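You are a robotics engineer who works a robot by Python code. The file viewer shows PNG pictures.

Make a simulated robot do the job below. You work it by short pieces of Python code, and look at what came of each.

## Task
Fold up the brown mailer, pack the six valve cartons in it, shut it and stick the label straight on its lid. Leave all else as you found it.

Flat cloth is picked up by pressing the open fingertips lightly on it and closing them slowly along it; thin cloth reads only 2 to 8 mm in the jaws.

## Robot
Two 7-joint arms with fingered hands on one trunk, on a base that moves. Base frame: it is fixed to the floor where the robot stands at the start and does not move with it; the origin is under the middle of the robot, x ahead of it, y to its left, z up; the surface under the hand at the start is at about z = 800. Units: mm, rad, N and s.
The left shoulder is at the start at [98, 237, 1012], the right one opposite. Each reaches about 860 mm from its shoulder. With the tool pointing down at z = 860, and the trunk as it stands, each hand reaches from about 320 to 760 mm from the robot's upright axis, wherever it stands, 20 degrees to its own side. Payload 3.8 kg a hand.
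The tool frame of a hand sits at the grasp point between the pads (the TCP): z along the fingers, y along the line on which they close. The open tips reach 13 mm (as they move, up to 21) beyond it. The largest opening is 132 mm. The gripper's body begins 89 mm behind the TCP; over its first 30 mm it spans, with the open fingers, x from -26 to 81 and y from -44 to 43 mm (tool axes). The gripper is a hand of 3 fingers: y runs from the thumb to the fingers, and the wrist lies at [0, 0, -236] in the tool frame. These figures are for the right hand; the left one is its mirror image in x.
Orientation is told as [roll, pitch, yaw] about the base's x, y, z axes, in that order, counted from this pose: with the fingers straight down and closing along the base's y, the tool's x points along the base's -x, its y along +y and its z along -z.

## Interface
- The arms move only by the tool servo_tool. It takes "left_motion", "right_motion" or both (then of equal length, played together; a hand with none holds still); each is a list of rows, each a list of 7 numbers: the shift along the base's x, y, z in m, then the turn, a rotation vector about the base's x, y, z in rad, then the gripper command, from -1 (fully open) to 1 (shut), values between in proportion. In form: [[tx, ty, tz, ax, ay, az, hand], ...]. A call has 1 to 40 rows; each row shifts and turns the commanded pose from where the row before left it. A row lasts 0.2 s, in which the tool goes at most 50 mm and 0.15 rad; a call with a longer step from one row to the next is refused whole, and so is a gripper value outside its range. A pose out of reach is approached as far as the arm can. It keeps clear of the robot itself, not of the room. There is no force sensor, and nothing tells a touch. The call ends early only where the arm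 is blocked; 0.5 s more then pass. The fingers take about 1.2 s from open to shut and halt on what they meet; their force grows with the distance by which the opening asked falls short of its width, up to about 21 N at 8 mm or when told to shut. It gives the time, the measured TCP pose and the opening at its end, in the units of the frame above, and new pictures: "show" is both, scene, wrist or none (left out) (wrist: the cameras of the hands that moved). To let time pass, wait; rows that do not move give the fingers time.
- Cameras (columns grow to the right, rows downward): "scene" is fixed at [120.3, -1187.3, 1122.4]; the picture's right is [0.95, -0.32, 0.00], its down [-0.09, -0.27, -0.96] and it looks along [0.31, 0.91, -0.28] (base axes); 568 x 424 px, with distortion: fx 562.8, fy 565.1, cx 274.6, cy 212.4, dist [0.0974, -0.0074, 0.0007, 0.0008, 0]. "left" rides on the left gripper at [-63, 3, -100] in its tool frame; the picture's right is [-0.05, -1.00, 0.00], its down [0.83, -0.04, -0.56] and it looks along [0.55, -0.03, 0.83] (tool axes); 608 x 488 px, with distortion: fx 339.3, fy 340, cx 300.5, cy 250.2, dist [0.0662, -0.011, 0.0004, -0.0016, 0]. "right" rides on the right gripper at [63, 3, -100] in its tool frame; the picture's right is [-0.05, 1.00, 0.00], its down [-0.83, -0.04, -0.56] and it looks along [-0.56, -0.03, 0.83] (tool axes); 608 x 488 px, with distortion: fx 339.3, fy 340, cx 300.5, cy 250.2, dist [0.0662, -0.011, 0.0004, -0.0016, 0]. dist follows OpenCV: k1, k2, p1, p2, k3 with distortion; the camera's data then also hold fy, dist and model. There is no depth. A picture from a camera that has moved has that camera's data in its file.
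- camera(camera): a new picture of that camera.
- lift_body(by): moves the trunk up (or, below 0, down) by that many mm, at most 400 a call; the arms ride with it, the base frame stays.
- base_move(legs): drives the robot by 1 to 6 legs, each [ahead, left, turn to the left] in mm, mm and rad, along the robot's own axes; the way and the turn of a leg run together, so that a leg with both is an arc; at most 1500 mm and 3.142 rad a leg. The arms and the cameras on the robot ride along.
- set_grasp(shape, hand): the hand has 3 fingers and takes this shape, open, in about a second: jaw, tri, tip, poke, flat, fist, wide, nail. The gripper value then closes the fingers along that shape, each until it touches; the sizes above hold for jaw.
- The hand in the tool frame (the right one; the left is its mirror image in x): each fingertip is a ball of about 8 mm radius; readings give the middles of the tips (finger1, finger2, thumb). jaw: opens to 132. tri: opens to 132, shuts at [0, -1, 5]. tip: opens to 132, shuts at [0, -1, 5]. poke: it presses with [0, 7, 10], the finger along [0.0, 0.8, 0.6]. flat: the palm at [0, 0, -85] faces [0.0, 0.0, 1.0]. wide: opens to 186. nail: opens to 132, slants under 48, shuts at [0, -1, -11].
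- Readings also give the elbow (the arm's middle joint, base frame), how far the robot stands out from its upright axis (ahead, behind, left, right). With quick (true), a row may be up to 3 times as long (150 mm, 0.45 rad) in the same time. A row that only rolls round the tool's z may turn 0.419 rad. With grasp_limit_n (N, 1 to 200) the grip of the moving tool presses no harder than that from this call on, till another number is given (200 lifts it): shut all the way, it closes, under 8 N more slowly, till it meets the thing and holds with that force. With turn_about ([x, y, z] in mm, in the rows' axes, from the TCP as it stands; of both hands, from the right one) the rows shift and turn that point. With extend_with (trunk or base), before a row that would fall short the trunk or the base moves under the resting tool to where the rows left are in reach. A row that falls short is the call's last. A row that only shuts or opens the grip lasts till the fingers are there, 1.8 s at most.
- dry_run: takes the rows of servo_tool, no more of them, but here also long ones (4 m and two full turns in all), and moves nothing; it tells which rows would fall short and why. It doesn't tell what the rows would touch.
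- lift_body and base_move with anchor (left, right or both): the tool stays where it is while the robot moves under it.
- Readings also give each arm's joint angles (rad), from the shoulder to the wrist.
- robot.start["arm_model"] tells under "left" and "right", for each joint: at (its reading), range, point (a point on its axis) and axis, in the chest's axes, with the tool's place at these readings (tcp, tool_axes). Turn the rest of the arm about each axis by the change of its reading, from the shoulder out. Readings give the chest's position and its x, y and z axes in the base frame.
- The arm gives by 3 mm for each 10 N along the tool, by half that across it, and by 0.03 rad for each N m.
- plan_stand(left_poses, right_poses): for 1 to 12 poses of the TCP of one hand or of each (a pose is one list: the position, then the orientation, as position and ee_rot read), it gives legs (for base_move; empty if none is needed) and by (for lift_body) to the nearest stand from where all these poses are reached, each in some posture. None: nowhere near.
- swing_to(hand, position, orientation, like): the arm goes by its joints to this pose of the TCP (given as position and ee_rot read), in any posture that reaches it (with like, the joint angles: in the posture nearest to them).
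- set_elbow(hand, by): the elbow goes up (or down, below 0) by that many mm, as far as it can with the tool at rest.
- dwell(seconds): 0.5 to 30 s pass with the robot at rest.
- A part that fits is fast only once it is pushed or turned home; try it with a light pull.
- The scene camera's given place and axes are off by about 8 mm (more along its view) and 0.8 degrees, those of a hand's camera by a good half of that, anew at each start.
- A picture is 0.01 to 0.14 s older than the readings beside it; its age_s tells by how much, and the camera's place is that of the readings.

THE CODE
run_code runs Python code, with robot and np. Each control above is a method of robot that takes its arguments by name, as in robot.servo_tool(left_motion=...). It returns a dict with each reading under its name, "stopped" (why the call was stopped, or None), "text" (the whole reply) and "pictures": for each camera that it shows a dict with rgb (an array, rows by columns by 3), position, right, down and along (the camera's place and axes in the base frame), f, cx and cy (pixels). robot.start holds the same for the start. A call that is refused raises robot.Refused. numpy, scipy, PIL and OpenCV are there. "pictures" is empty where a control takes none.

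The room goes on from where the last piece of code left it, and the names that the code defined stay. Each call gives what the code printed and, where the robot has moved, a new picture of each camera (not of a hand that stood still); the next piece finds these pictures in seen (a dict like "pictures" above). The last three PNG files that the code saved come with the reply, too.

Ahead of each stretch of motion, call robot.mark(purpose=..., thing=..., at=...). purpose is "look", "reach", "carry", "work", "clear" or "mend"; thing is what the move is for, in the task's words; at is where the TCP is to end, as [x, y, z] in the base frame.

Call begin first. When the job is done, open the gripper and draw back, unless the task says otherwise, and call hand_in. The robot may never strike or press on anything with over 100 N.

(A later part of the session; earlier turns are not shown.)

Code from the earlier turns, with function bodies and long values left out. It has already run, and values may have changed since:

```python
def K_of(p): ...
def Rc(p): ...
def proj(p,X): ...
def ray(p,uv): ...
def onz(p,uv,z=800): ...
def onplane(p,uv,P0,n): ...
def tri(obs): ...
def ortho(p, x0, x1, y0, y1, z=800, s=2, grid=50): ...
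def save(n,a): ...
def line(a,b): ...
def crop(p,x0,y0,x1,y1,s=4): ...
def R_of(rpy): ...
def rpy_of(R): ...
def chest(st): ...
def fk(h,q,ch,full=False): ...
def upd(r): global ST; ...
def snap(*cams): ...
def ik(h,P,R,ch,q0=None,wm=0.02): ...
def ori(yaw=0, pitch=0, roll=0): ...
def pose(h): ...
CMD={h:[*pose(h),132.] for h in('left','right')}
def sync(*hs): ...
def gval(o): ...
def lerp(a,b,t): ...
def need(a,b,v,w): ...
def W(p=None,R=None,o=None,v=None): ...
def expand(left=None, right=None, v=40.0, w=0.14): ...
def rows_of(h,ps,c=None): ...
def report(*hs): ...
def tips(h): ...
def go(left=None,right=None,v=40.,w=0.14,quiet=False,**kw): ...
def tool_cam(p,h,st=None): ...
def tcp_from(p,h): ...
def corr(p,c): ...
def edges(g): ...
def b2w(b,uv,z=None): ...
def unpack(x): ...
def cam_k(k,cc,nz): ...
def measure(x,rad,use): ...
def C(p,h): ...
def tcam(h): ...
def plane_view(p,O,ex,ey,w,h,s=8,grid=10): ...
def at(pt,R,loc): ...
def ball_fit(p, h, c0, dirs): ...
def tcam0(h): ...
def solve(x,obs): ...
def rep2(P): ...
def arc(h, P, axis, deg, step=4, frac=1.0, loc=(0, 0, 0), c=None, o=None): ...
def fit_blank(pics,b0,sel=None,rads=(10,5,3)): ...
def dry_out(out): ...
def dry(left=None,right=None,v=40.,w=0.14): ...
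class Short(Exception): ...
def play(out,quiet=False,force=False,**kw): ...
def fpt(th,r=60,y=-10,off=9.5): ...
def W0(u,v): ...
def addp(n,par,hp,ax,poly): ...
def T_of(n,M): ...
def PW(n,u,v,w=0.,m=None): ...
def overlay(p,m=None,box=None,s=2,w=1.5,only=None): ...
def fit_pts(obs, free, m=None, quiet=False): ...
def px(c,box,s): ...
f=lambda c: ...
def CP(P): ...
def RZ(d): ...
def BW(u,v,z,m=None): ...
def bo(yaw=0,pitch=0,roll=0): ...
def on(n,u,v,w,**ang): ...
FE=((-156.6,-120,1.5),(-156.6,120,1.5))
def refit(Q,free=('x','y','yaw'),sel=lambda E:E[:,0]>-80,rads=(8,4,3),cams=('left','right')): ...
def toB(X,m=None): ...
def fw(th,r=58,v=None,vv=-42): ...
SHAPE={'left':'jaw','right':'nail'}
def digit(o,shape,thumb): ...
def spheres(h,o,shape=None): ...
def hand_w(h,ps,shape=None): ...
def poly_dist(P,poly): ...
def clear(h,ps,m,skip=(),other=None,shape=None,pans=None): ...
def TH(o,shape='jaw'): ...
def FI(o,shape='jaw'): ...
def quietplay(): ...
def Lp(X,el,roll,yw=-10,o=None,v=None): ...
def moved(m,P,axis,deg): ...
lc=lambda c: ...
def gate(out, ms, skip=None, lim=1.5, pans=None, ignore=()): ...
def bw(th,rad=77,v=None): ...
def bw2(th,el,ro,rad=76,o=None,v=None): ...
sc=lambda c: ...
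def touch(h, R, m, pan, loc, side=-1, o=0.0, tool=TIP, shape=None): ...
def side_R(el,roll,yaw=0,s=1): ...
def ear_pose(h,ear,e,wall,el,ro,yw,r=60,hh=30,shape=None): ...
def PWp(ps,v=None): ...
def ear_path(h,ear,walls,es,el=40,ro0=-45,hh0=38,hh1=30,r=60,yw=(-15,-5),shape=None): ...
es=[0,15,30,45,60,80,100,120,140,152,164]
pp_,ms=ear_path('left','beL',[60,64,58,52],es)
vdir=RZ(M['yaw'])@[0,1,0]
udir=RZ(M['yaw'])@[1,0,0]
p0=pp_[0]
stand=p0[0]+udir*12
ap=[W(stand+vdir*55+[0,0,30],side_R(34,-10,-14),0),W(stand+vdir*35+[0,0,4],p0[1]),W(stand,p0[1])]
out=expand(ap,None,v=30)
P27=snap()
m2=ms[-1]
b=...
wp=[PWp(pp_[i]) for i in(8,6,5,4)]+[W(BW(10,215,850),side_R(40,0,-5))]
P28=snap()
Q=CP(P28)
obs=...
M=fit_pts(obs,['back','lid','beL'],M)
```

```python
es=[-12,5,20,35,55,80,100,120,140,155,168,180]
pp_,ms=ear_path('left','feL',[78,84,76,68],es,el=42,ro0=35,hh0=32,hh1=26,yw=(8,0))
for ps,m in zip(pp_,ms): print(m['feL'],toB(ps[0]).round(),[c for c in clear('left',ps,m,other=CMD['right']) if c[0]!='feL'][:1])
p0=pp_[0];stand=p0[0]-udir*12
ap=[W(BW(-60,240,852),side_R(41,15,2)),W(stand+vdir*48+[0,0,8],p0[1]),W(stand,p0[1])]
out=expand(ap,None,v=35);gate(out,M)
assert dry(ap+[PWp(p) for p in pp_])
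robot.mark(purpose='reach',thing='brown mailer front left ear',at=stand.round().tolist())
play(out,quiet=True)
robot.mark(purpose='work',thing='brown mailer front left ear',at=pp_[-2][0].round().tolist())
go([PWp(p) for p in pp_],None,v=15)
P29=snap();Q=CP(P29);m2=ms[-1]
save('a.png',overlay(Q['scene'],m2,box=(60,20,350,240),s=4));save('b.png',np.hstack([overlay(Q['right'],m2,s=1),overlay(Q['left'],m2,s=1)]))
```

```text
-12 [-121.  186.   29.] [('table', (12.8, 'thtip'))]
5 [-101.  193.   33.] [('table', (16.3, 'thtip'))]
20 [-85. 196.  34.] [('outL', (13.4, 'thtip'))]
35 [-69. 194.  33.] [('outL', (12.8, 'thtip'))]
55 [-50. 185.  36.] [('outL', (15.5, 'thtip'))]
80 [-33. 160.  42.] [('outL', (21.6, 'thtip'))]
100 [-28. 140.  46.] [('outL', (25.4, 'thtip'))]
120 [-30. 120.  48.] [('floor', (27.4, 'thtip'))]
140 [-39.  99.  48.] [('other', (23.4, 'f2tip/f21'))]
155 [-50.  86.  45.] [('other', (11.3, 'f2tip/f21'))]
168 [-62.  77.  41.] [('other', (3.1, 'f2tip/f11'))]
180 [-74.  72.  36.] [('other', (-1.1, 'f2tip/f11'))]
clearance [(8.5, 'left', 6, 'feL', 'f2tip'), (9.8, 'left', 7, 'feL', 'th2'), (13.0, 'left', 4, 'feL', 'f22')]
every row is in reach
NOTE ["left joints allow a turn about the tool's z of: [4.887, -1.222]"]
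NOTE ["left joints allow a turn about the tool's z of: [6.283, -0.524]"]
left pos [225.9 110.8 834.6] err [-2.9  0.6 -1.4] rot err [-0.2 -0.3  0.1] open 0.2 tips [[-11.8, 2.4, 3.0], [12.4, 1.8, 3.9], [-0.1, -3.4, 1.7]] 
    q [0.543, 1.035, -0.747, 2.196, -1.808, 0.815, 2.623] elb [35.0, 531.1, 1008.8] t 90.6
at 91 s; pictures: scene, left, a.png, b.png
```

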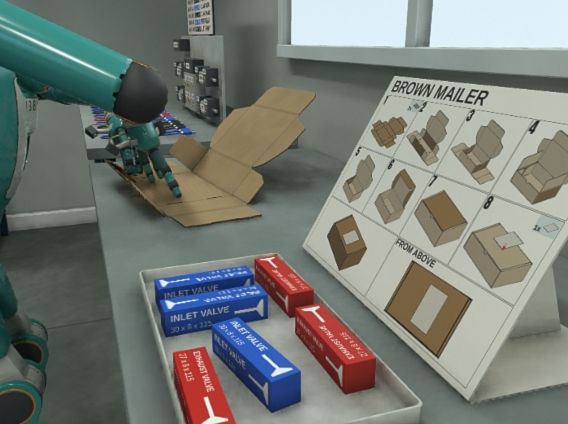

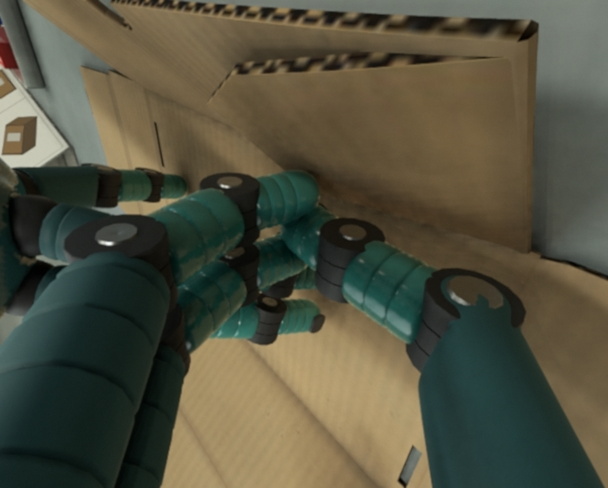

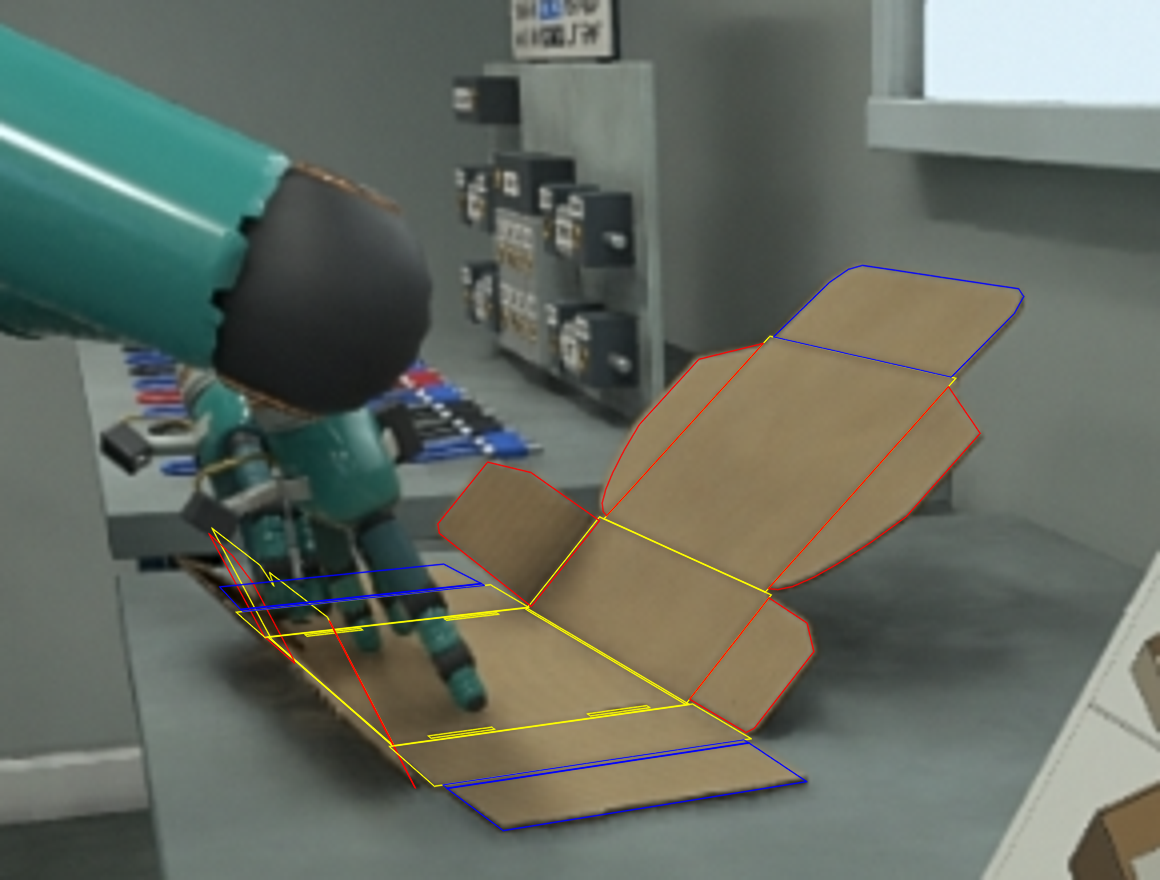

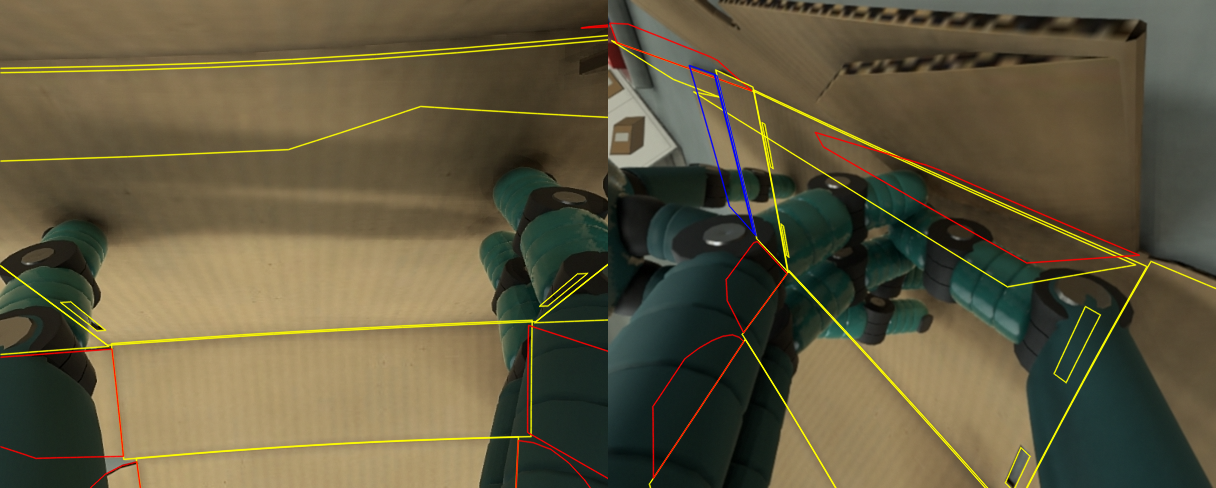

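```python
m2=fit_pts([(Q['left'],'front',*FE,(300,22)),(Q['left'],'front',*FE,(500,37)),(Q['left'],'feL',(-150.7,180.5,-1.5),(237,74)),(Q['left'],'feL',(-138.5,205.2,-1.5),(211,100))],['front','feL'],{**M,'front':45,'feL':168})
wp=[PWp(pp_[i]) for i in(9,8,7,6,5,4)]+[W(BW(-30,205,900),side_R(42,0,0))]
robot.mark(purpose='clear',thing='brown mailer front left ear',at=wp[-1][0].round().tolist())
go(wp,None,v=28)
P30=snap();Q=CP(P30);M.update(feL=78,front=65)
save('a.png',overlay(Q['scene'],box=(60,20,350,240),s=4));save('b.png',np.hstack([overlay(Q['right'],s=1),overlay(Q['left'],s=1)]))
```

```text
{'front': 47.1, 'feL': 172.0} res [ 0.2 -0.4  4.7 -0.2  2.4  4.1]
NOTE ["left joints allow a turn about the tool's z of: [5.236, -1.047]"]
left pos [254.2 249.4 899.4] err [ 1.   1.4 -0.6] rot err [-0.1  0.   0. ] open 0.2 tips [[-11.8, 2.4, 3.0], [12.4, 1.8, 3.9], [-0.1, -3.4, 1.7]] 
    q [0.379, 1.412, -0.41, 2.096, -1.14, 0.878, 2.11] elb [-12.9, 589.3, 1102.8] t 93.3
at 93 s; pictures: scene, left, a.png, b.png
```

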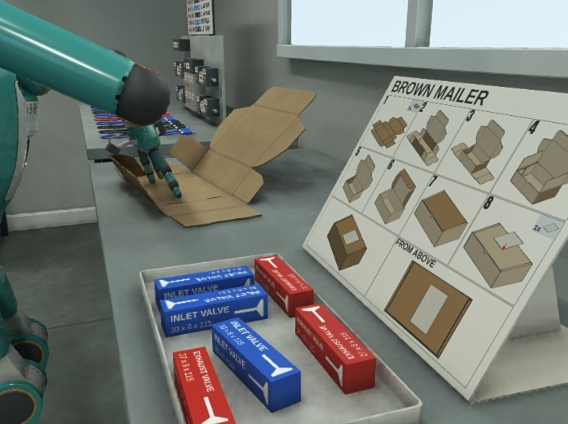

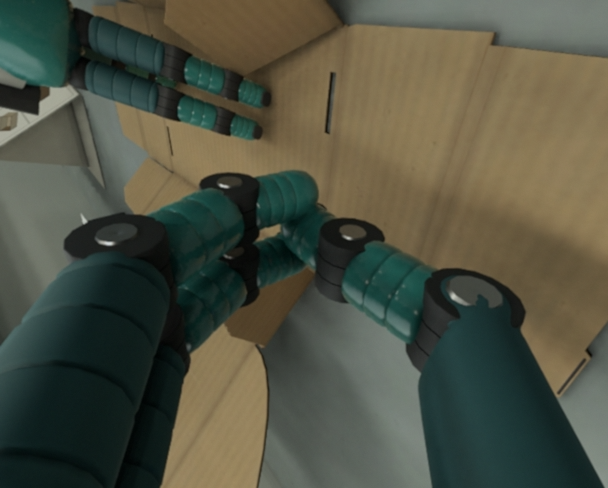

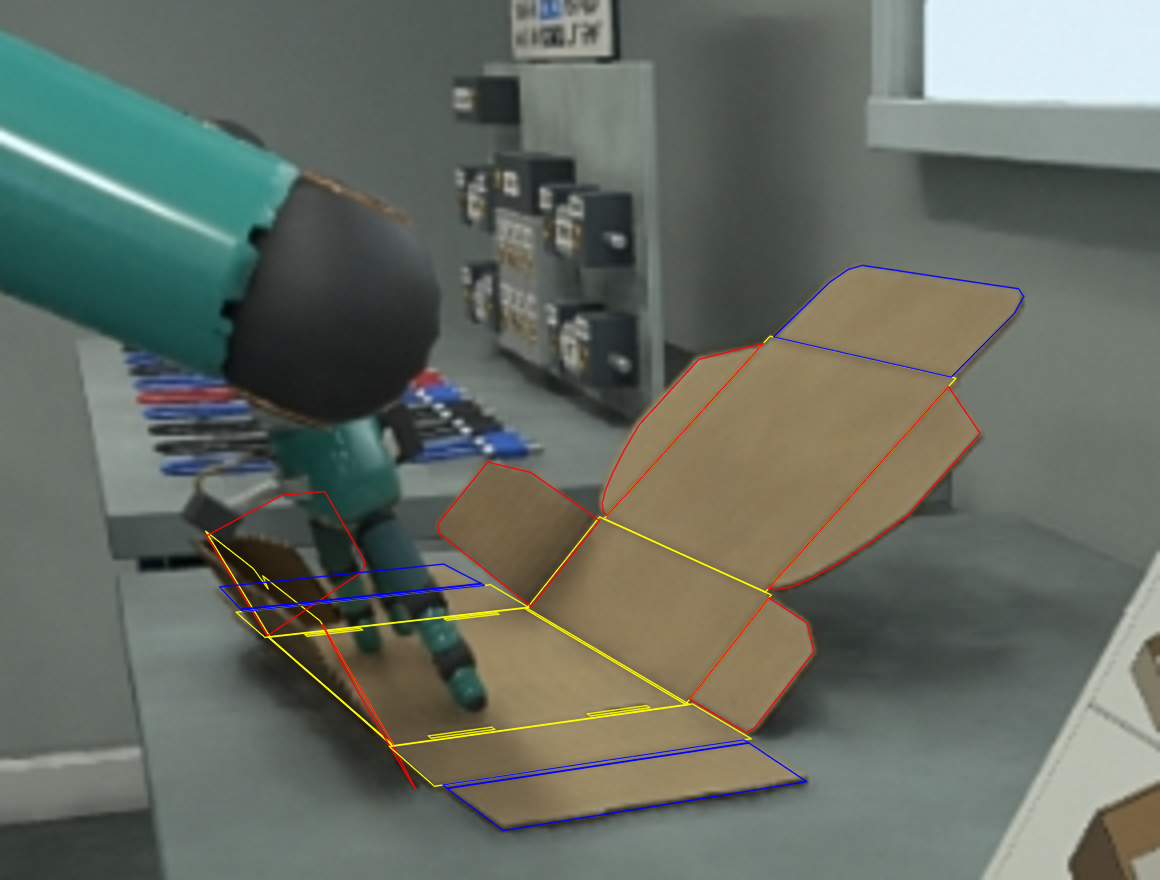

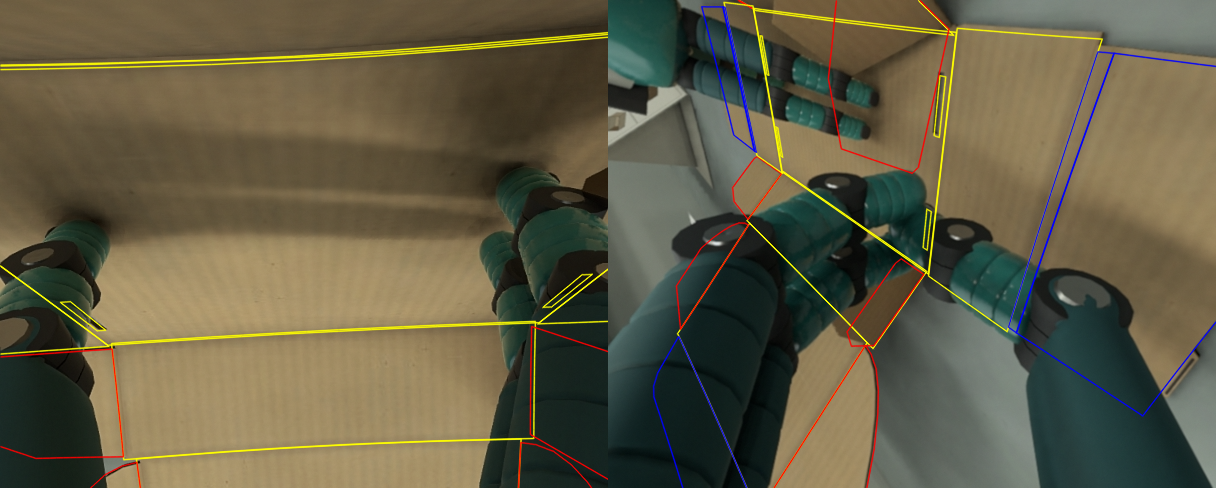

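```python
obs=[(Q['left'],'feL',(-86.5,203.5,-1.5),(246,73)),(Q['left'],'feL',(-138.5,205.2,-1.5),(164,27)),(Q['scene'],'feL',(-86,204,0),sc((338,615))),(Q['scene'],'front',(-156.6,128.5,0),sc((192,541)))]
M=fit_pts(obs,['front','feL'],{**M,'front':58,'feL':130})
print(clear('right',[*pose('right'),132],M)[:4])
save('a.png',np.hstack([overlay(Q['left'],box=(100,0,400,200),s=3),crop(Q['right'],508,130,608,330,3)]))
```

```text
{'front': 61.6, 'feL': 153.5} res [-1.3  1.6  5.7 -0.9  0.9  2.5  1.1 -1.2]
[('floor', (-1.1, 'f1tip')), ('feL', (-0.5, 'f12')), ('table', (2.1, 'f1tip')), ('front', (15.9, 'cam'))]
at 93 s; pictures: a.png
```

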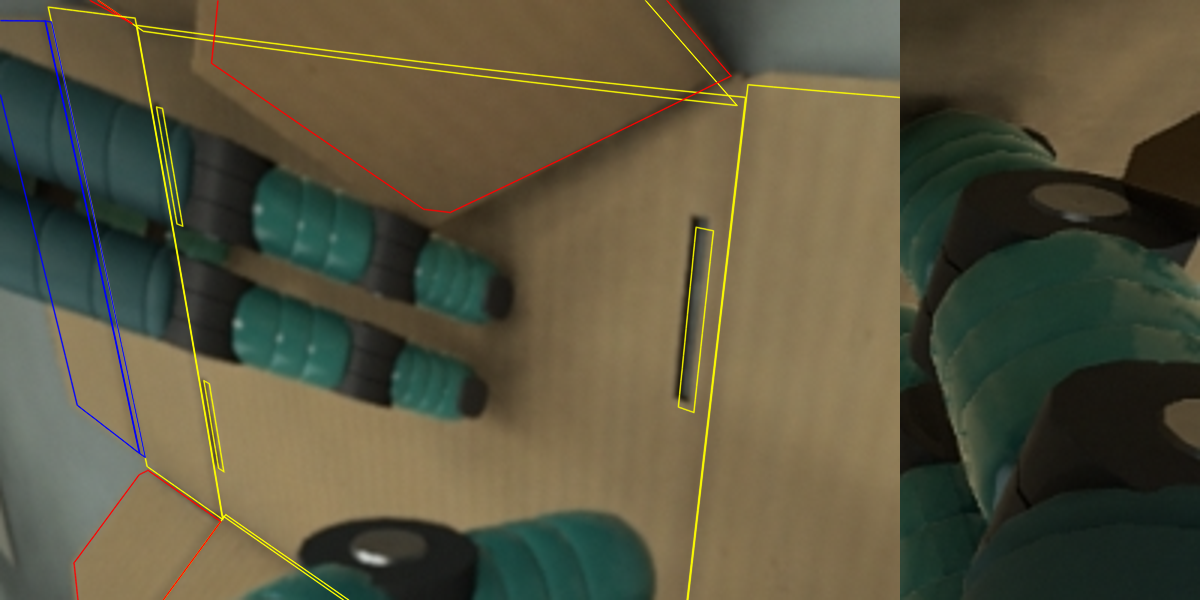

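```python
robot.mark(purpose='clear',thing='brown mailer floor',at=BW(20,-170,930).round().tolist())
c=CMD['right']
wp=[W(c[0]+[0,0,14],v=14),W(c[0]+[0,0,22]-vdir*26+udir*12),W(BW(5,-50,905),bo(0,-8,8))]
out=expand(None,wp,v=30);gate(out,{**M,'feL':80},lim=0,ignore=('floor','table','outR'))
play(out,quiet=True)
r=upd(robot.set_grasp(shape='jaw',hand='right'));SHAPE['right']='jaw'
P31=snap();Q=CP(P31);M.update(feL=80)
save('a.png',overlay(Q['scene'],box=(60,20,350,240),s=4));save('b.png',np.hstack([overlay(Q['right'],s=1),overlay(Q['left'],s=1)]));report()
```

```text
clearance [(20.2, 'right', 0, 'front', 'cam'), (25.6, 'right', 1, 'front', 'cam'), (58.2, 'right', 2, 'front', 'cam')]
NOTE ["right joints allow a turn about the tool's z of: [3.491, -2.793]"]
left pos [253.2 249.9 899.1] err [-0.   1.9 -0.9] rot err [-0.1  0.   0.1] open 0.2 tips [[-11.8, 2.4, 3.0], [12.4, 1.8, 3.9], [-0.1, -3.4, 1.7]] 
    q [0.379, 1.412, -0.41, 2.098, -1.14, 0.876, 2.108] elb [-12.9, 589.3, 1102.8] t 95.8
right pos [323.6   3.1 905.5] err [-0.2  2.6  0.5] rot err [0.  0.1 0.1] open 132.2 tips [[11.7, 74.3, 4.7], [-12.3, 75.2, 5.5], [0.0, -74.7, 4.3]] 
    q [1.34, 0.724, -1.018, 1.929, 1.26, -1.566, -0.3] elb [221.1, -320.9, 1093.4] t 95.8
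at 96 s; pictures: scene, right, a.png, b.png
```

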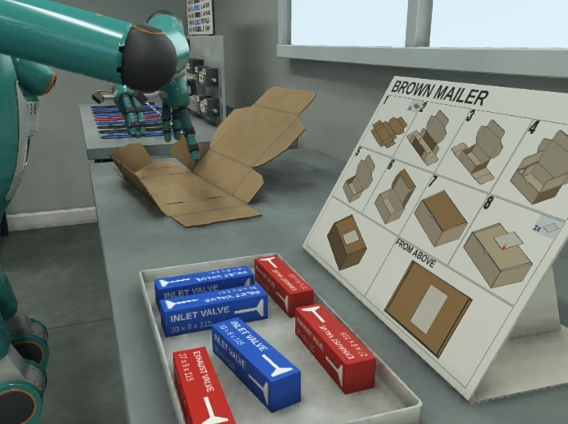

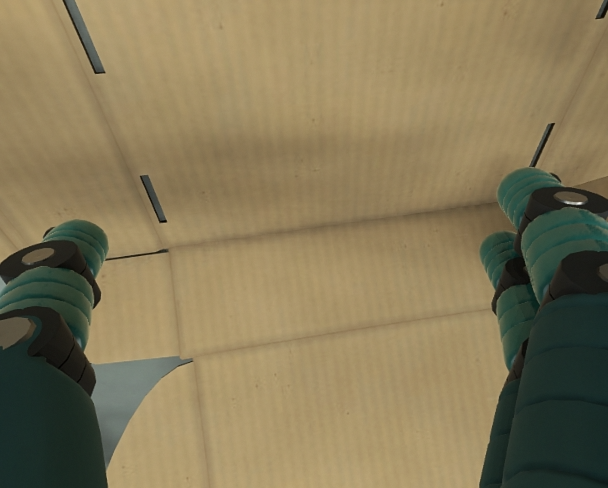

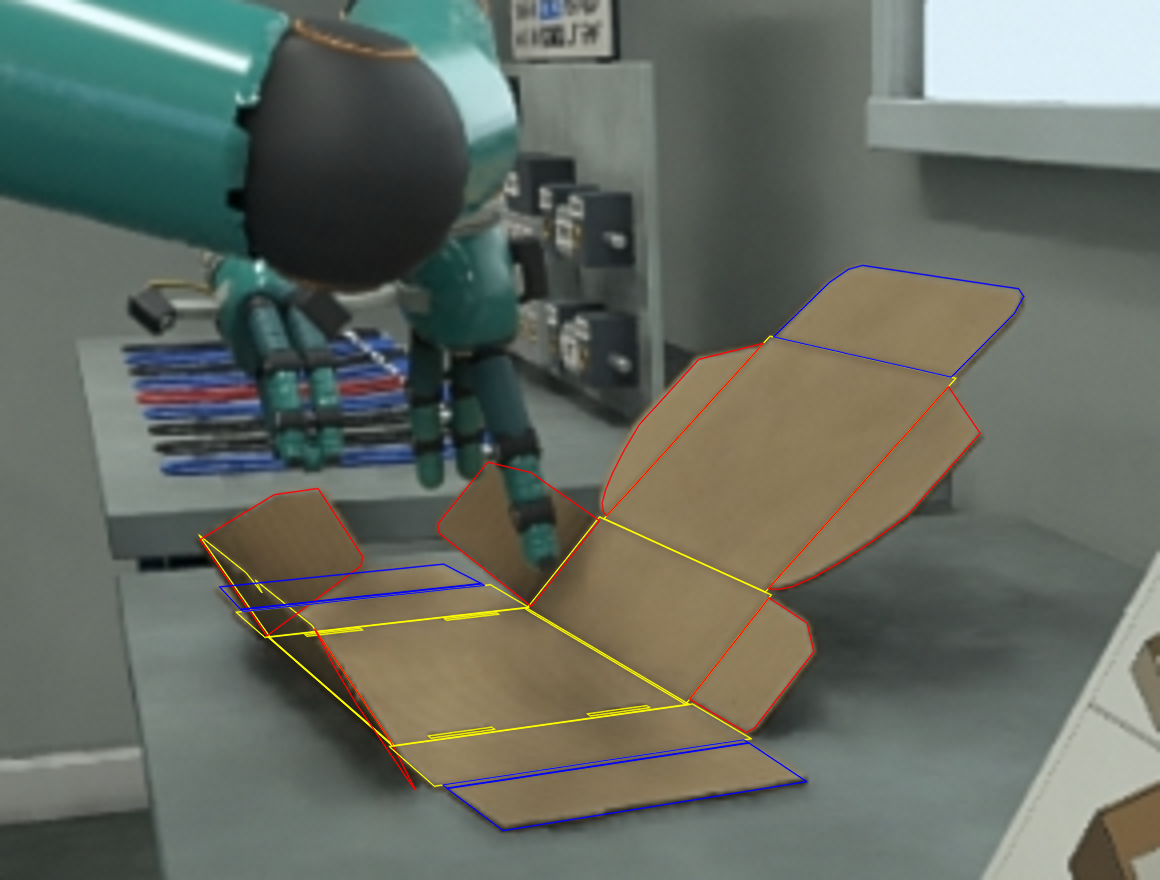

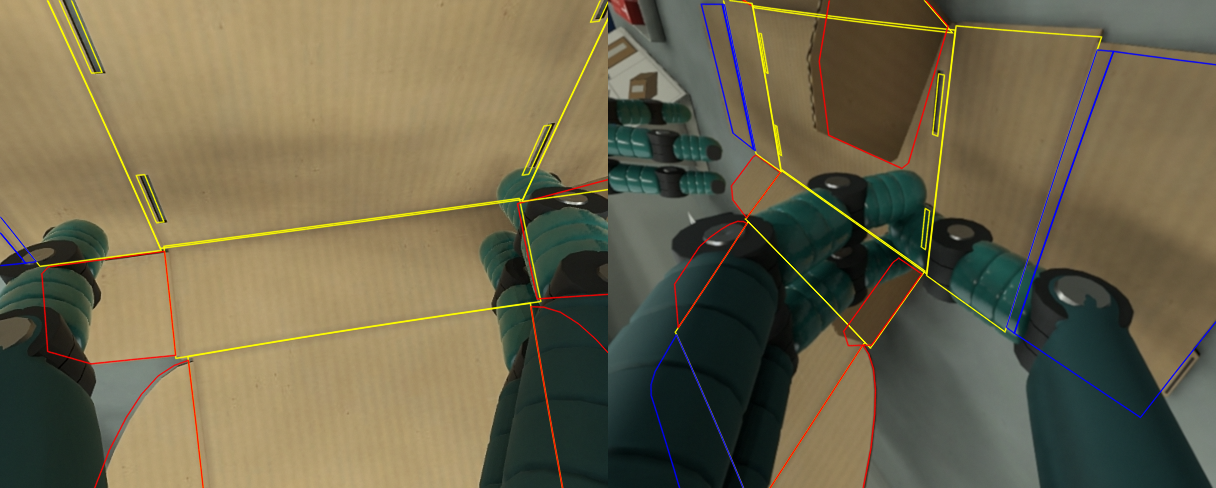

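```python
M.update(feL=83,front=63)
sync('right')
Rl=bo(180,-4);pinL=at(BW(0,38,811),Rl,[0,0,4.5])
es=[0,15,30,45,60,80,100,120,140,155,168]
pp_,ms=ear_path('right','beR',[47,58,56,49],es,ro0=-48,hh0=44,hh1=30)
for ps,m in zip(pp_,ms): print(m['beR'],toB(ps[0]).round(),[c for c in clear('right',ps,m,other=[pinL,Rl,132]) if c[0]!='beR'][:1])
p0=pp_[0];stand=p0[0]+udir*12
Rw=[W(BW(50,-200,900),side_R(62,-15,-8,-1),50),W(stand-vdir*50+[0,0,22],side_R(44,-42,-14,-1),0),W(stand-vdir*32+[0,0,3],p0[1]),W(stand,p0[1])]
Lw=[W(BW(-12,120,925),bo(180,-2,-22),70),W(pinL+[0,0,70],Rl,132),W(pinL+[0,0,12]),W(pinL+[0,0,-5],v=9)]
out=expand(Lw,Rw,v=35);gate(out,M,skip={'left':('f1tip','f2tip','thtip','f12','f22','th2')},lim=-6)
for i in range(len(out['left'])): 
    c=[x for x in clear('left',out['left'][i],M) if x[0] not in('floor','table','outL')][0];d=clear('right',out['right'][i],M)[0]
    assert c[1][0]>3 and d[1][0]>3,(i,c,d)
assert dry(Lw,Rw+[PWp(p) for p in pp_])
robot.mark(purpose='reach',thing='brown mailer back right ear',at=stand.round().tolist())
play(out)
robot.mark(purpose='work',thing='brown mailer back right ear',at=pp_[-1][0].round().tolist())
go(None,[PWp(p) for p in pp_],v=15)
P32=snap();Q=CP(P32);m2=ms[-1]
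save('a.png',overlay(Q['scene'],m2,box=(60,20,350,240),s=4));save('b.png',np.hstack([overlay(Q['right'],m2,s=1),overlay(Q['left'],m2,s=1)]))
```

```text
0 [ 130. -192.   21.] [('table', (5.2, 'thtip'))]
15 [ 114. -197.   29.] [('table', (12.9, 'thtip'))]
30 [  95. -198.   36.] [('outR', (17.4, 'thtip'))]
45 [  80. -195.   42.] [('outR', (21.3, 'thtip'))]
60 [  65. -184.   51.] [('outR', (30.5, 'thtip'))]
80 [  52. -161.   61.] [('outR', (39.6, 'thtip'))]
100 [  48. -140.   65.] [('outR', (44.1, 'thtip'))]
120 [  51. -118.   66.] [('floor', (44.7, 'thtip'))]
140 [ 60. -98.  61.] [('back', (35.1, 'th1'))]
155 [ 70. -85.  54.] [('back', (23.4, 'th1'))]
168 [ 80. -77.  46.] [('back', (10.5, 'th1'))]
clearance [(-3.6, 'left', 12, 'table', 'f1tip'), (4.9, 'left', 11, 'table', 'f1tip'), (5.2, 'right', 12, 'table', 'thtip')]
right hand would fall short: row 8, 9, 10 (row 8: the arm is stretched; short by 24.0 mm and 0.105 rad; another posture of the arm reaches the last pose; with extend_with the robot looks for a place from which the rows are in reach)
Traceback (most recent call last):
  File "code60", line 15, in <module>
    assert dry(Lw,Rw+[PWp(p) for p in pp_])
           ~~~^^^^^^^^^^^^^^^^^^^^^^^^^^^^^
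AssertionError
at 96 s; pictures: scene
```

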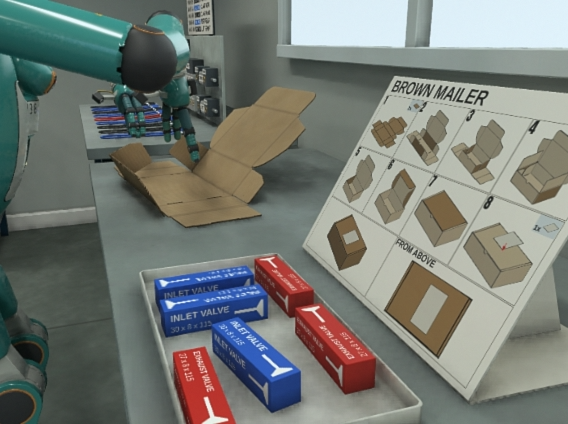

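```python
for yw0,el,ro0 in((-25,40,-48),(-32,40,-45),(-32,34,-50),(-40,36,-40)):
    pp_,ms=ear_path('right','beR',[47,58,56,49],es,el=el,ro0=ro0,hh0=44,hh1=30,yw=(yw0,-5))
    print(yw0,el,[(m['beR'],[c for c in clear('right',ps,m,other=[pinL,Rl,132]) if c[0]!='beR'][0],clear('right',ps,m,pans=['beR'])[0][1][1]) for ps,m in list(zip(pp_,ms))[:4]])
    p0=pp_[0];stand=p0[0]+udir*11
    Rw=[W(BW(50,-200,900),side_R(62,-15,-12,-1),50),W(stand-vdir*50+[0,0,22],side_R(el+4,ro0+6,yw0,-1),0),W(stand-vdir*32+[0,0,3],p0[1]),W(stand,p0[1])]
    dry(Lw,Rw+[PWp(p) for p in pp_])
```

```text
-25 40 [(0, ('table', (4.4, 'thtip')), 'f12'), (15, ('table', (12.1, 'thtip')), 'f11'), (30, ('outR', (17.6, 'thtip')), 'f12'), (45, ('outR', (21.3, 'thtip')), 'f12')]
right hand would fall short: row 7, 8, 9, 10 (row 7: the arm is stretched; short by 10.0 mm and 0.035 rad; another posture of the arm reaches the last pose; with extend_with the robot looks for a place from which the rows are in reach)
-32 40 [(0, ('table', (2.7, 'thtip')), 'f12'), (15, ('table', (10.8, 'thtip')), 'f11'), (30, ('outR', (17.9, 'thtip')), 'f11'), (45, ('outR', (21.4, 'thtip')), 'f12')]
right hand would fall short: row 6, 7, 8, 9 (row 6: the arm is stretched; short by 6.0 mm and 0.017 rad; another posture of the arm reaches the last pose; with extend_with the robot looks for a place from which the rows are in reach)
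-32 34 [(0, ('table', (4.9, 'thtip')), 'f12'), (15, ('table', (12.6, 'thtip')), 'f12'), (30, ('outR', (17.7, 'thtip')), 'f12'), (45, ('table', (21.8, 'th1')), 'f12')]
right hand would fall short: row 7, 8, 9, 10 (row 7: the arm is stretched; short by 22.0 mm and 0.105 rad; another posture of the arm reaches the last pose; with extend_with the robot looks for a place from which the rows are in reach)
-40 36 [(0, ('table', (0.6, 'thtip')), 'f12'), (15, ('table', (10.0, 'thtip')), 'f12'), (30, ('table', (17.8, 'th1')), 'f12'), (45, ('outR', (21.9, 'thtip')), 'f12')]
right hand would fall short: row 7, 8, 9, 10 (row 7: the arm is stretched; short by 27.0 mm and 0.105 rad; another posture of the arm reaches the last pose; with extend_with the robot looks for a place from which the rows are in reach)
at 96 s; pictures: scene
```

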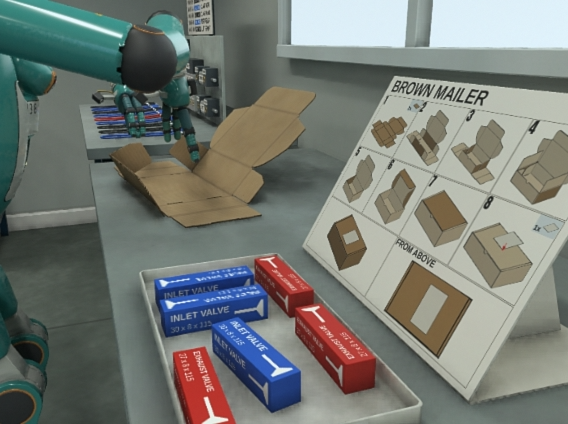

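```python
for yw0,el,ro0 in((0,40,-50),(8,40,-55),(0,48,-50),(-6,48,-50)):
    pp_,ms=ear_path('right','beR',[47,58,56,49],es,el=el,ro0=ro0,hh0=44,hh1=30,yw=(yw0,-3))
    print(yw0,el,[(m['beR'],[c for c in clear('right',ps,m,other=[pinL,Rl,132]) if c[0]!='beR'][0],clear('right',ps,m,pans=['beR'])[0][1][1]) for ps,m in list(zip(pp_,ms))[:4]])
    p0=pp_[0];stand=p0[0]+udir*11
    Rw=[W(BW(50,-200,900),side_R(62,-15,0,-1),50),W(stand-vdir*50+[0,0,22],side_R(el+4,ro0+6,yw0,-1),0),W(stand-vdir*32+[0,0,3],p0[1]),W(stand,p0[1])]
    dry(Lw,Rw+[PWp(p) for p in pp_])
```

```text
0 40 [(0, ('table', (7.1, 'thtip')), 'th2'), (15, ('table', (14.4, 'thtip')), 'f12'), (30, ('outR', (17.5, 'thtip')), 'f11'), (45, ('outR', (21.4, 'thtip')), 'f12')]
every row is in reach
8 40 [(0, ('table', (2.4, 'f2tip')), 'th1'), (15, ('table', (16.3, 'thtip')), 'f12'), (30, ('outR', (18.2, 'thtip')), 'f12'), (45, ('outR', (21.7, 'thtip')), 'f11')]
every row is in reach
0 48 [(0, ('table', (5.9, 'thtip')), 'th2'), (15, ('table', (14.3, 'thtip')), 'f11'), (30, ('outR', (17.6, 'thtip')), 'f11'), (45, ('outR', (21.1, 'thtip')), 'f11')]
every row is in reach
-6 48 [(0, ('table', (7.4, 'thtip')), 'f12'), (15, ('table', (13.6, 'thtip')), 'f11'), (30, ('outR', (17.6, 'thtip')), 'f11'), (45, ('outR', (20.9, 'thtip')), 'f11')]
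every row is in reach
at 96 s; pictures: scene
```

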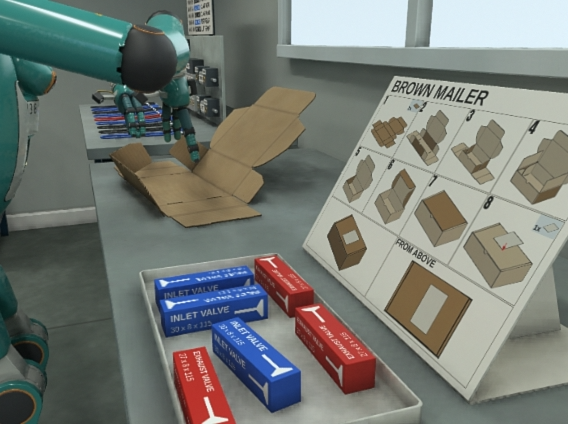

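```python
yw0,el,ro0=-3,41,-52
pp_,ms=ear_path('right','beR',[47,58,56,49],es,el=el,ro0=ro0,hh0=44,hh1=30,yw=(yw0,-3))
p0=pp_[0];stand=p0[0]+udir*11+[0,0,1]
Rw=[W(BW(50,-200,900),side_R(62,-15,0,-1),50),W(stand-vdir*50+[0,0,22],side_R(el+4,ro0+6,yw0,-1),0),W(stand-vdir*32+[0,0,3],p0[1]),W(stand,p0[1])]
out=expand(Lw,Rw,v=35)
def check(out,m,ign={},lim=3):
    worst=[]
    for h in out:
        o='left' if h=='right' else 'right'
        for i,ps in enumerate(out[h]):
            c=[x for x in clear(h,ps,m(i/(len(out[h])-1+1e-9)) if callable(m) else m,other=out[o][i] if o in out else CMD[o]) if x[0] not in ign.get(h,())][0];worst.append((c[1][0],h,i,c[0],c[1][1]))
    worst.sort();print('clearance',worst[:3])
    if worst[0][0]<lim: raise Short('too close')
check(out,M,{'left':('floor','table','outL')})
assert dry(Lw,Rw+[PWp(p) for p in pp_])
robot.mark(purpose='reach',thing='brown mailer back right ear',at=stand.round().tolist())
play(out)
robot.mark(purpose='work',thing='brown mailer back right ear',at=pp_[-1][0].round().tolist())
go(None,[PWp(p) for p in pp_],v=15)
P32=snap();Q=CP(P32);m2=ms[-1]
save('a.png',overlay(Q['scene'],m2,box=(60,20,350,240),s=4));save('b.png',np.hstack([overlay(Q['right'],m2,s=1),overlay(Q['left'],m2,s=1)]))
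```

```text
clearance [(5.4, 'right', 13, 'beR', 'th2'), (7.7, 'right', 12, 'beR', 'f12'), (8.3, 'right', 11, 'beR', 'f1tip')]
right hand would fall short: row 10, 11 (row 10: the arm is stretched; short by 5.0 mm and 0.017 rad; another posture of the arm reaches the last pose; with extend_with the robot looks for a place from which the rows are in reach)
Traceback (most recent call last):
  File "code63", line 16, in <module>
    assert dry(Lw,Rw+[PWp(p) for p in pp_])
           ~~~^^^^^^^^^^^^^^^^^^^^^^^^^^^^^
AssertionError
at 96 s; pictures: scene
```

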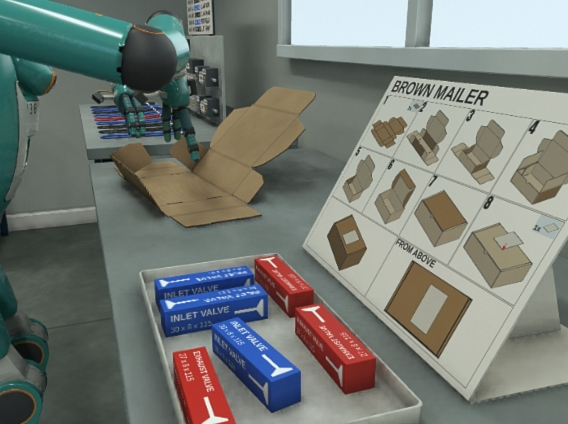

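```python
yw0,el,ro0=0,46,-52
pp_,ms=ear_path('right','beR',[47,58,56,49],es,el=el,ro0=ro0,hh0=44,hh1=29,yw=(yw0,-3))
p0=pp_[0];stand=p0[0]+udir*11+[0,0,1]
Rw=[W(BW(50,-200,900),side_R(62,-15,0,-1),50),W(stand-vdir*50+[0,0,22],side_R(el+4,ro0+6,yw0,-1),0),W(stand-vdir*32+[0,0,3],p0[1]),W(stand,p0[1])]
out=expand(Lw,Rw,v=35)
check(out,M,{'left':('floor','table','outL')})
assert dry(Lw,Rw+[PWp(p) for p in pp_])
robot.mark(purpose='reach',thing='brown mailer back right ear',at=stand.round().tolist())
play(out)
robot.mark(purpose='work',thing='brown mailer back right ear',at=pp_[-1][0].round().tolist())
go(None,[PWp(p) for p in pp_],v=15)
P32=snap();Q=CP(P32);m2=ms[-1]
save('a.png',overlay(Q['scene'],m2,box=(60,20,350,240),s=4));save('b.png',np.hstack([overlay(Q['right'],m2,s=1),overlay(Q['left'],m2,s=1)]))
```

```text
clearance [(5.4, 'right', 13, 'beR', 'th1'), (8.3, 'right', 12, 'table', 'thtip'), (9.8, 'right', 11, 'table', 'thtip')]
every row is in reach
NOTE ["left joints allow a turn about the tool's z of: [6.283, -0.175]", "right joints allow a turn about the tool's z of: [3.84, -2.269]"]
left pos [305.2  85.8 814.1] err [-0.9 -1.1  3.6] rot err [-0.4  0.2 -0.2] open 131.0 tips [[-11.3, 75.2, 4.9], [12.9, 73.8, 4.3], [0.4, -75.9, 3.8]] 
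    q [1.023, 0.469, -0.866, 1.812, -2.248, 1.841, 2.944] elb [177.7, 355.4, 981.5] t 99.1
right pos [ 476.7 -123.2  821.8] err [-0.6 -2.3 -0. ] rot err [-0.2  0.  -0.3] open 0.2 tips [[12.4, 2.5, 3.5], [-11.5, 3.3, 5.4], [0.1, -7.0, 2.4]] 
    q [1.201, 0.623, -0.747, 0.654, 1.84, -1.445, -0.745] elb [208.5, -306.1, 1050.8] t 99.1
NOTE ["right joints allow a turn about the tool's z of: [4.712, -1.745]"]
right pos [401.6 -17.8 845.3] err [ 0.8 -2.5 -0.3] rot err [-0.1 -0.1 -0.2] open 0.2 tips [[12.5, 0.2, 2.7], [-11.0, -0.4, 3.4], [0.0, -2.3, 1.4]] 
    q [1.045, 0.672, -0.735, 1.3, 1.717, -1.302, -1.204] elb [174.0, -333.7, 1019.4] t 104.0
at 104 s; pictures: scene, right, left, a.png, b.png
```

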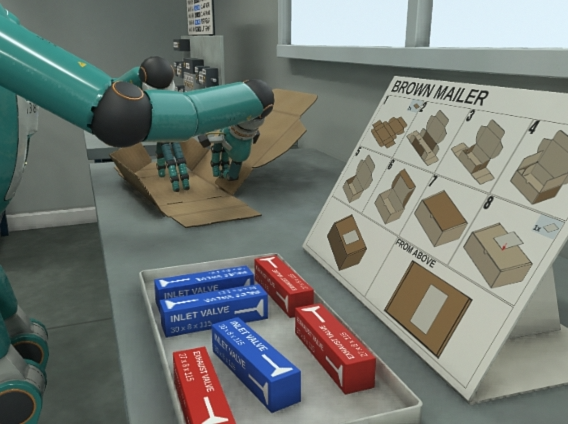

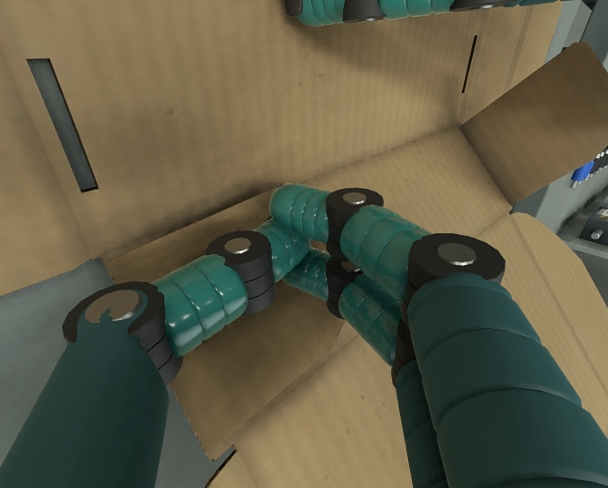

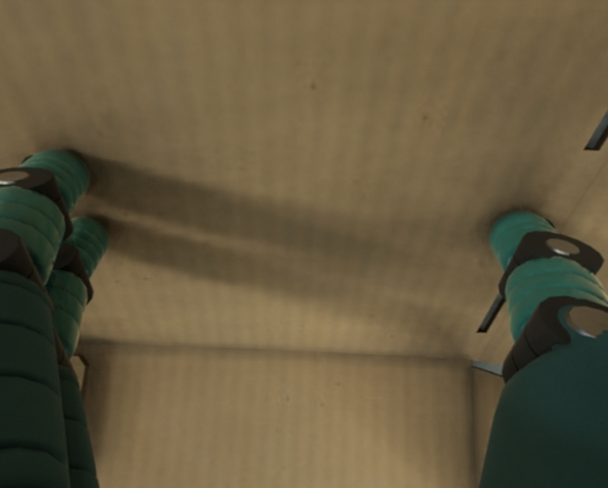

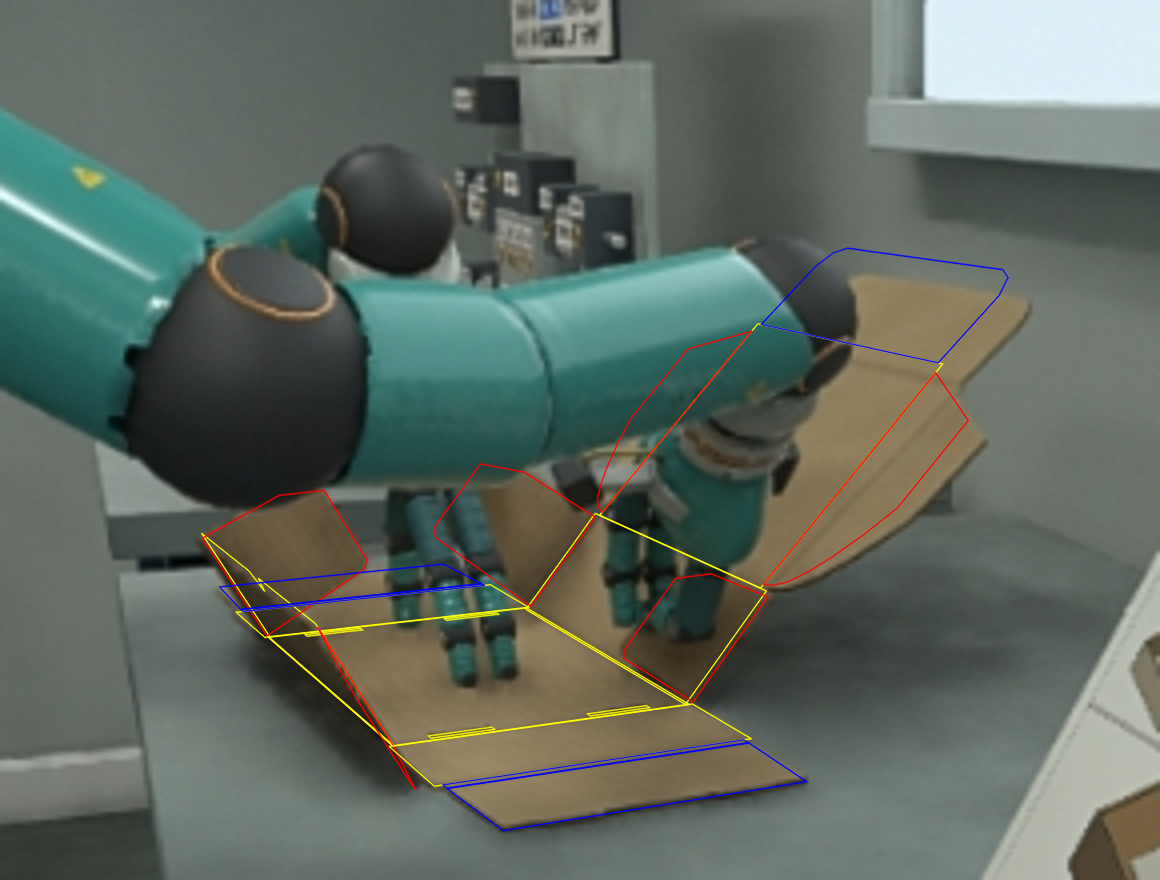

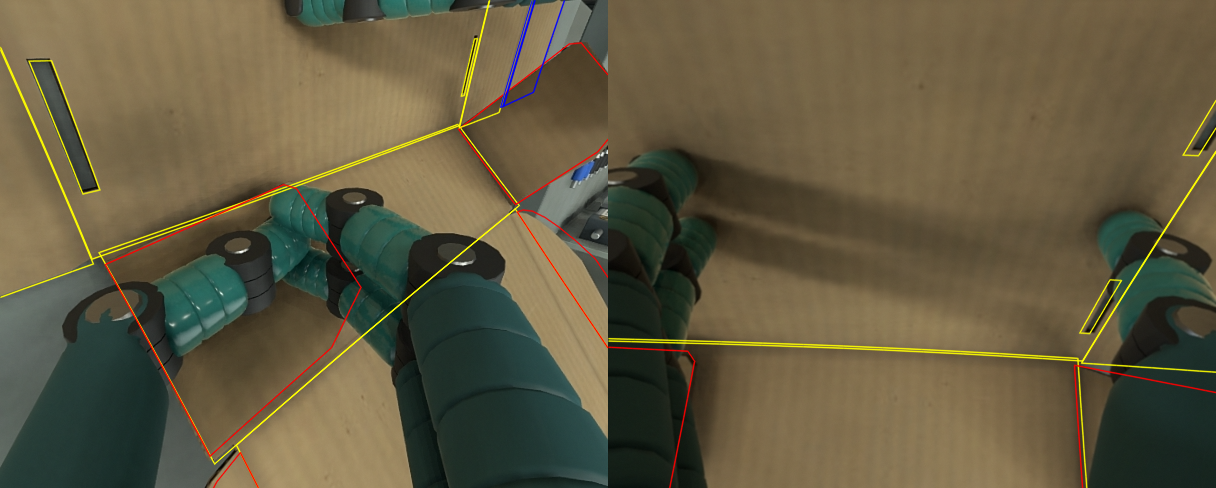

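```python
M.update(back=45.5,beR=79)
wp=[PWp(pp_[i]) for i in(8,6,5,4)]+[W(BW(15,-215,860),side_R(44,0,0,-1))]
robot.mark(purpose='clear',thing='brown mailer back right ear',at=wp[-1][0].round().tolist())
go(None,wp,v=28,quiet=True)
P33=snap()
es=[-8,5,20,35,55,80,100,120,140,155,168]
pp_,ms=ear_path('right','feR',[66,78,72,58],es,el=44,ro0=40,hh0=34,hh1=26,yw=(4,0))
for ps,m in zip(pp_,ms): print(m['feR'],toB(ps[0]).round(),[c for c in clear('right',ps,m,other=CMD['left']) if c[0]!='feR'][:1])
p0=pp_[0];stand=p0[0]-udir*14
ap=[W(BW(-60,-240,852),side_R(44,18,2,-1)),W(stand-vdir*48+[0,0,8],p0[1]),W(stand,p0[1])]
out=expand(None,ap,v=35);check(out,M)
assert dry(None,ap+[PWp(p) for p in pp_])
robot.mark(purpose='reach',thing='brown mailer front right ear',at=stand.round().tolist())
play(out,quiet=True)
robot.mark(purpose='work',thing='brown mailer front right ear',at=pp_[-1][0].round().tolist())
go(None,[PWp(p) for p in pp_],v=15)
P34=snap();Q=CP(P34);m2=ms[-1]
save('c.png',np.hstack([overlay(C(P33['right'],'right'),s=1),overlay(C(P33['scene'],'scene'),box=(90,50,334,294),s=2)]))
save('a.png',overlay(Q['scene'],m2,box=(60,20,350,240),s=4));save('b.png',np.hstack([overlay(Q['right'],m2,s=1),overlay(Q['left'],m2,s=1)]))
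```

```text
NOTE ["right joints allow a turn about the tool's z of: [4.538, -1.571]"]
-8 [-123. -188.   24.] [('table', (7.5, 'thtip'))]
5 [-107. -193.   30.] [('table', (14.2, 'thtip'))]
20 [ -89. -196.   34.] [('outR', (14.1, 'thtip'))]
35 [ -72. -194.   35.] [('outR', (14.4, 'thtip'))]
55 [ -54. -187.   39.] [('outR', (18.1, 'thtip'))]
80 [ -36. -162.   46.] [('outR', (25.4, 'thtip'))]
100 [ -32. -139.   51.] [('outR', (29.9, 'thtip'))]
120 [ -35. -119.   54.] [('floor', (33.1, 'thtip'))]
140 [-46. -99.  53.] [('floor', (32.4, 'thtip'))]
155 [-58. -86.  49.] [('front', (25.5, 'f1tip'))]
168 [-69. -77.  43.] [('front', (13.2, 'f1tip'))]
clearance [(7.5, 'right', 7, 'table', 'thtip'), (11.0, 'right', 6, 'feR', 'f2tip'), (12.4, 'right', 4, 'feR', 'f2tip')]
every row is in reach
NOTE ["right joints allow a turn about the tool's z of: [5.061, -1.047]"]
NOTE ["right joints allow a turn about the tool's z of: [3.84, -2.094]"]
right pos [254.6 -40.5 844.2] err [ 0.7 -3.8  1.2] rot err [-0.  -0.4 -0.3] open 0.2 tips [[12.5, 0.2, 2.7], [-11.0, -0.4, 3.4], [0.0, -2.3, 1.4]] 
    q [0.679, 0.941, -0.681, 1.981, 1.618, -1.101, -0.904] elb [75.2, -430.2, 997.2] t 113.3
at 113 s; pictures: scene, right, c.png, a.png, b.png
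```

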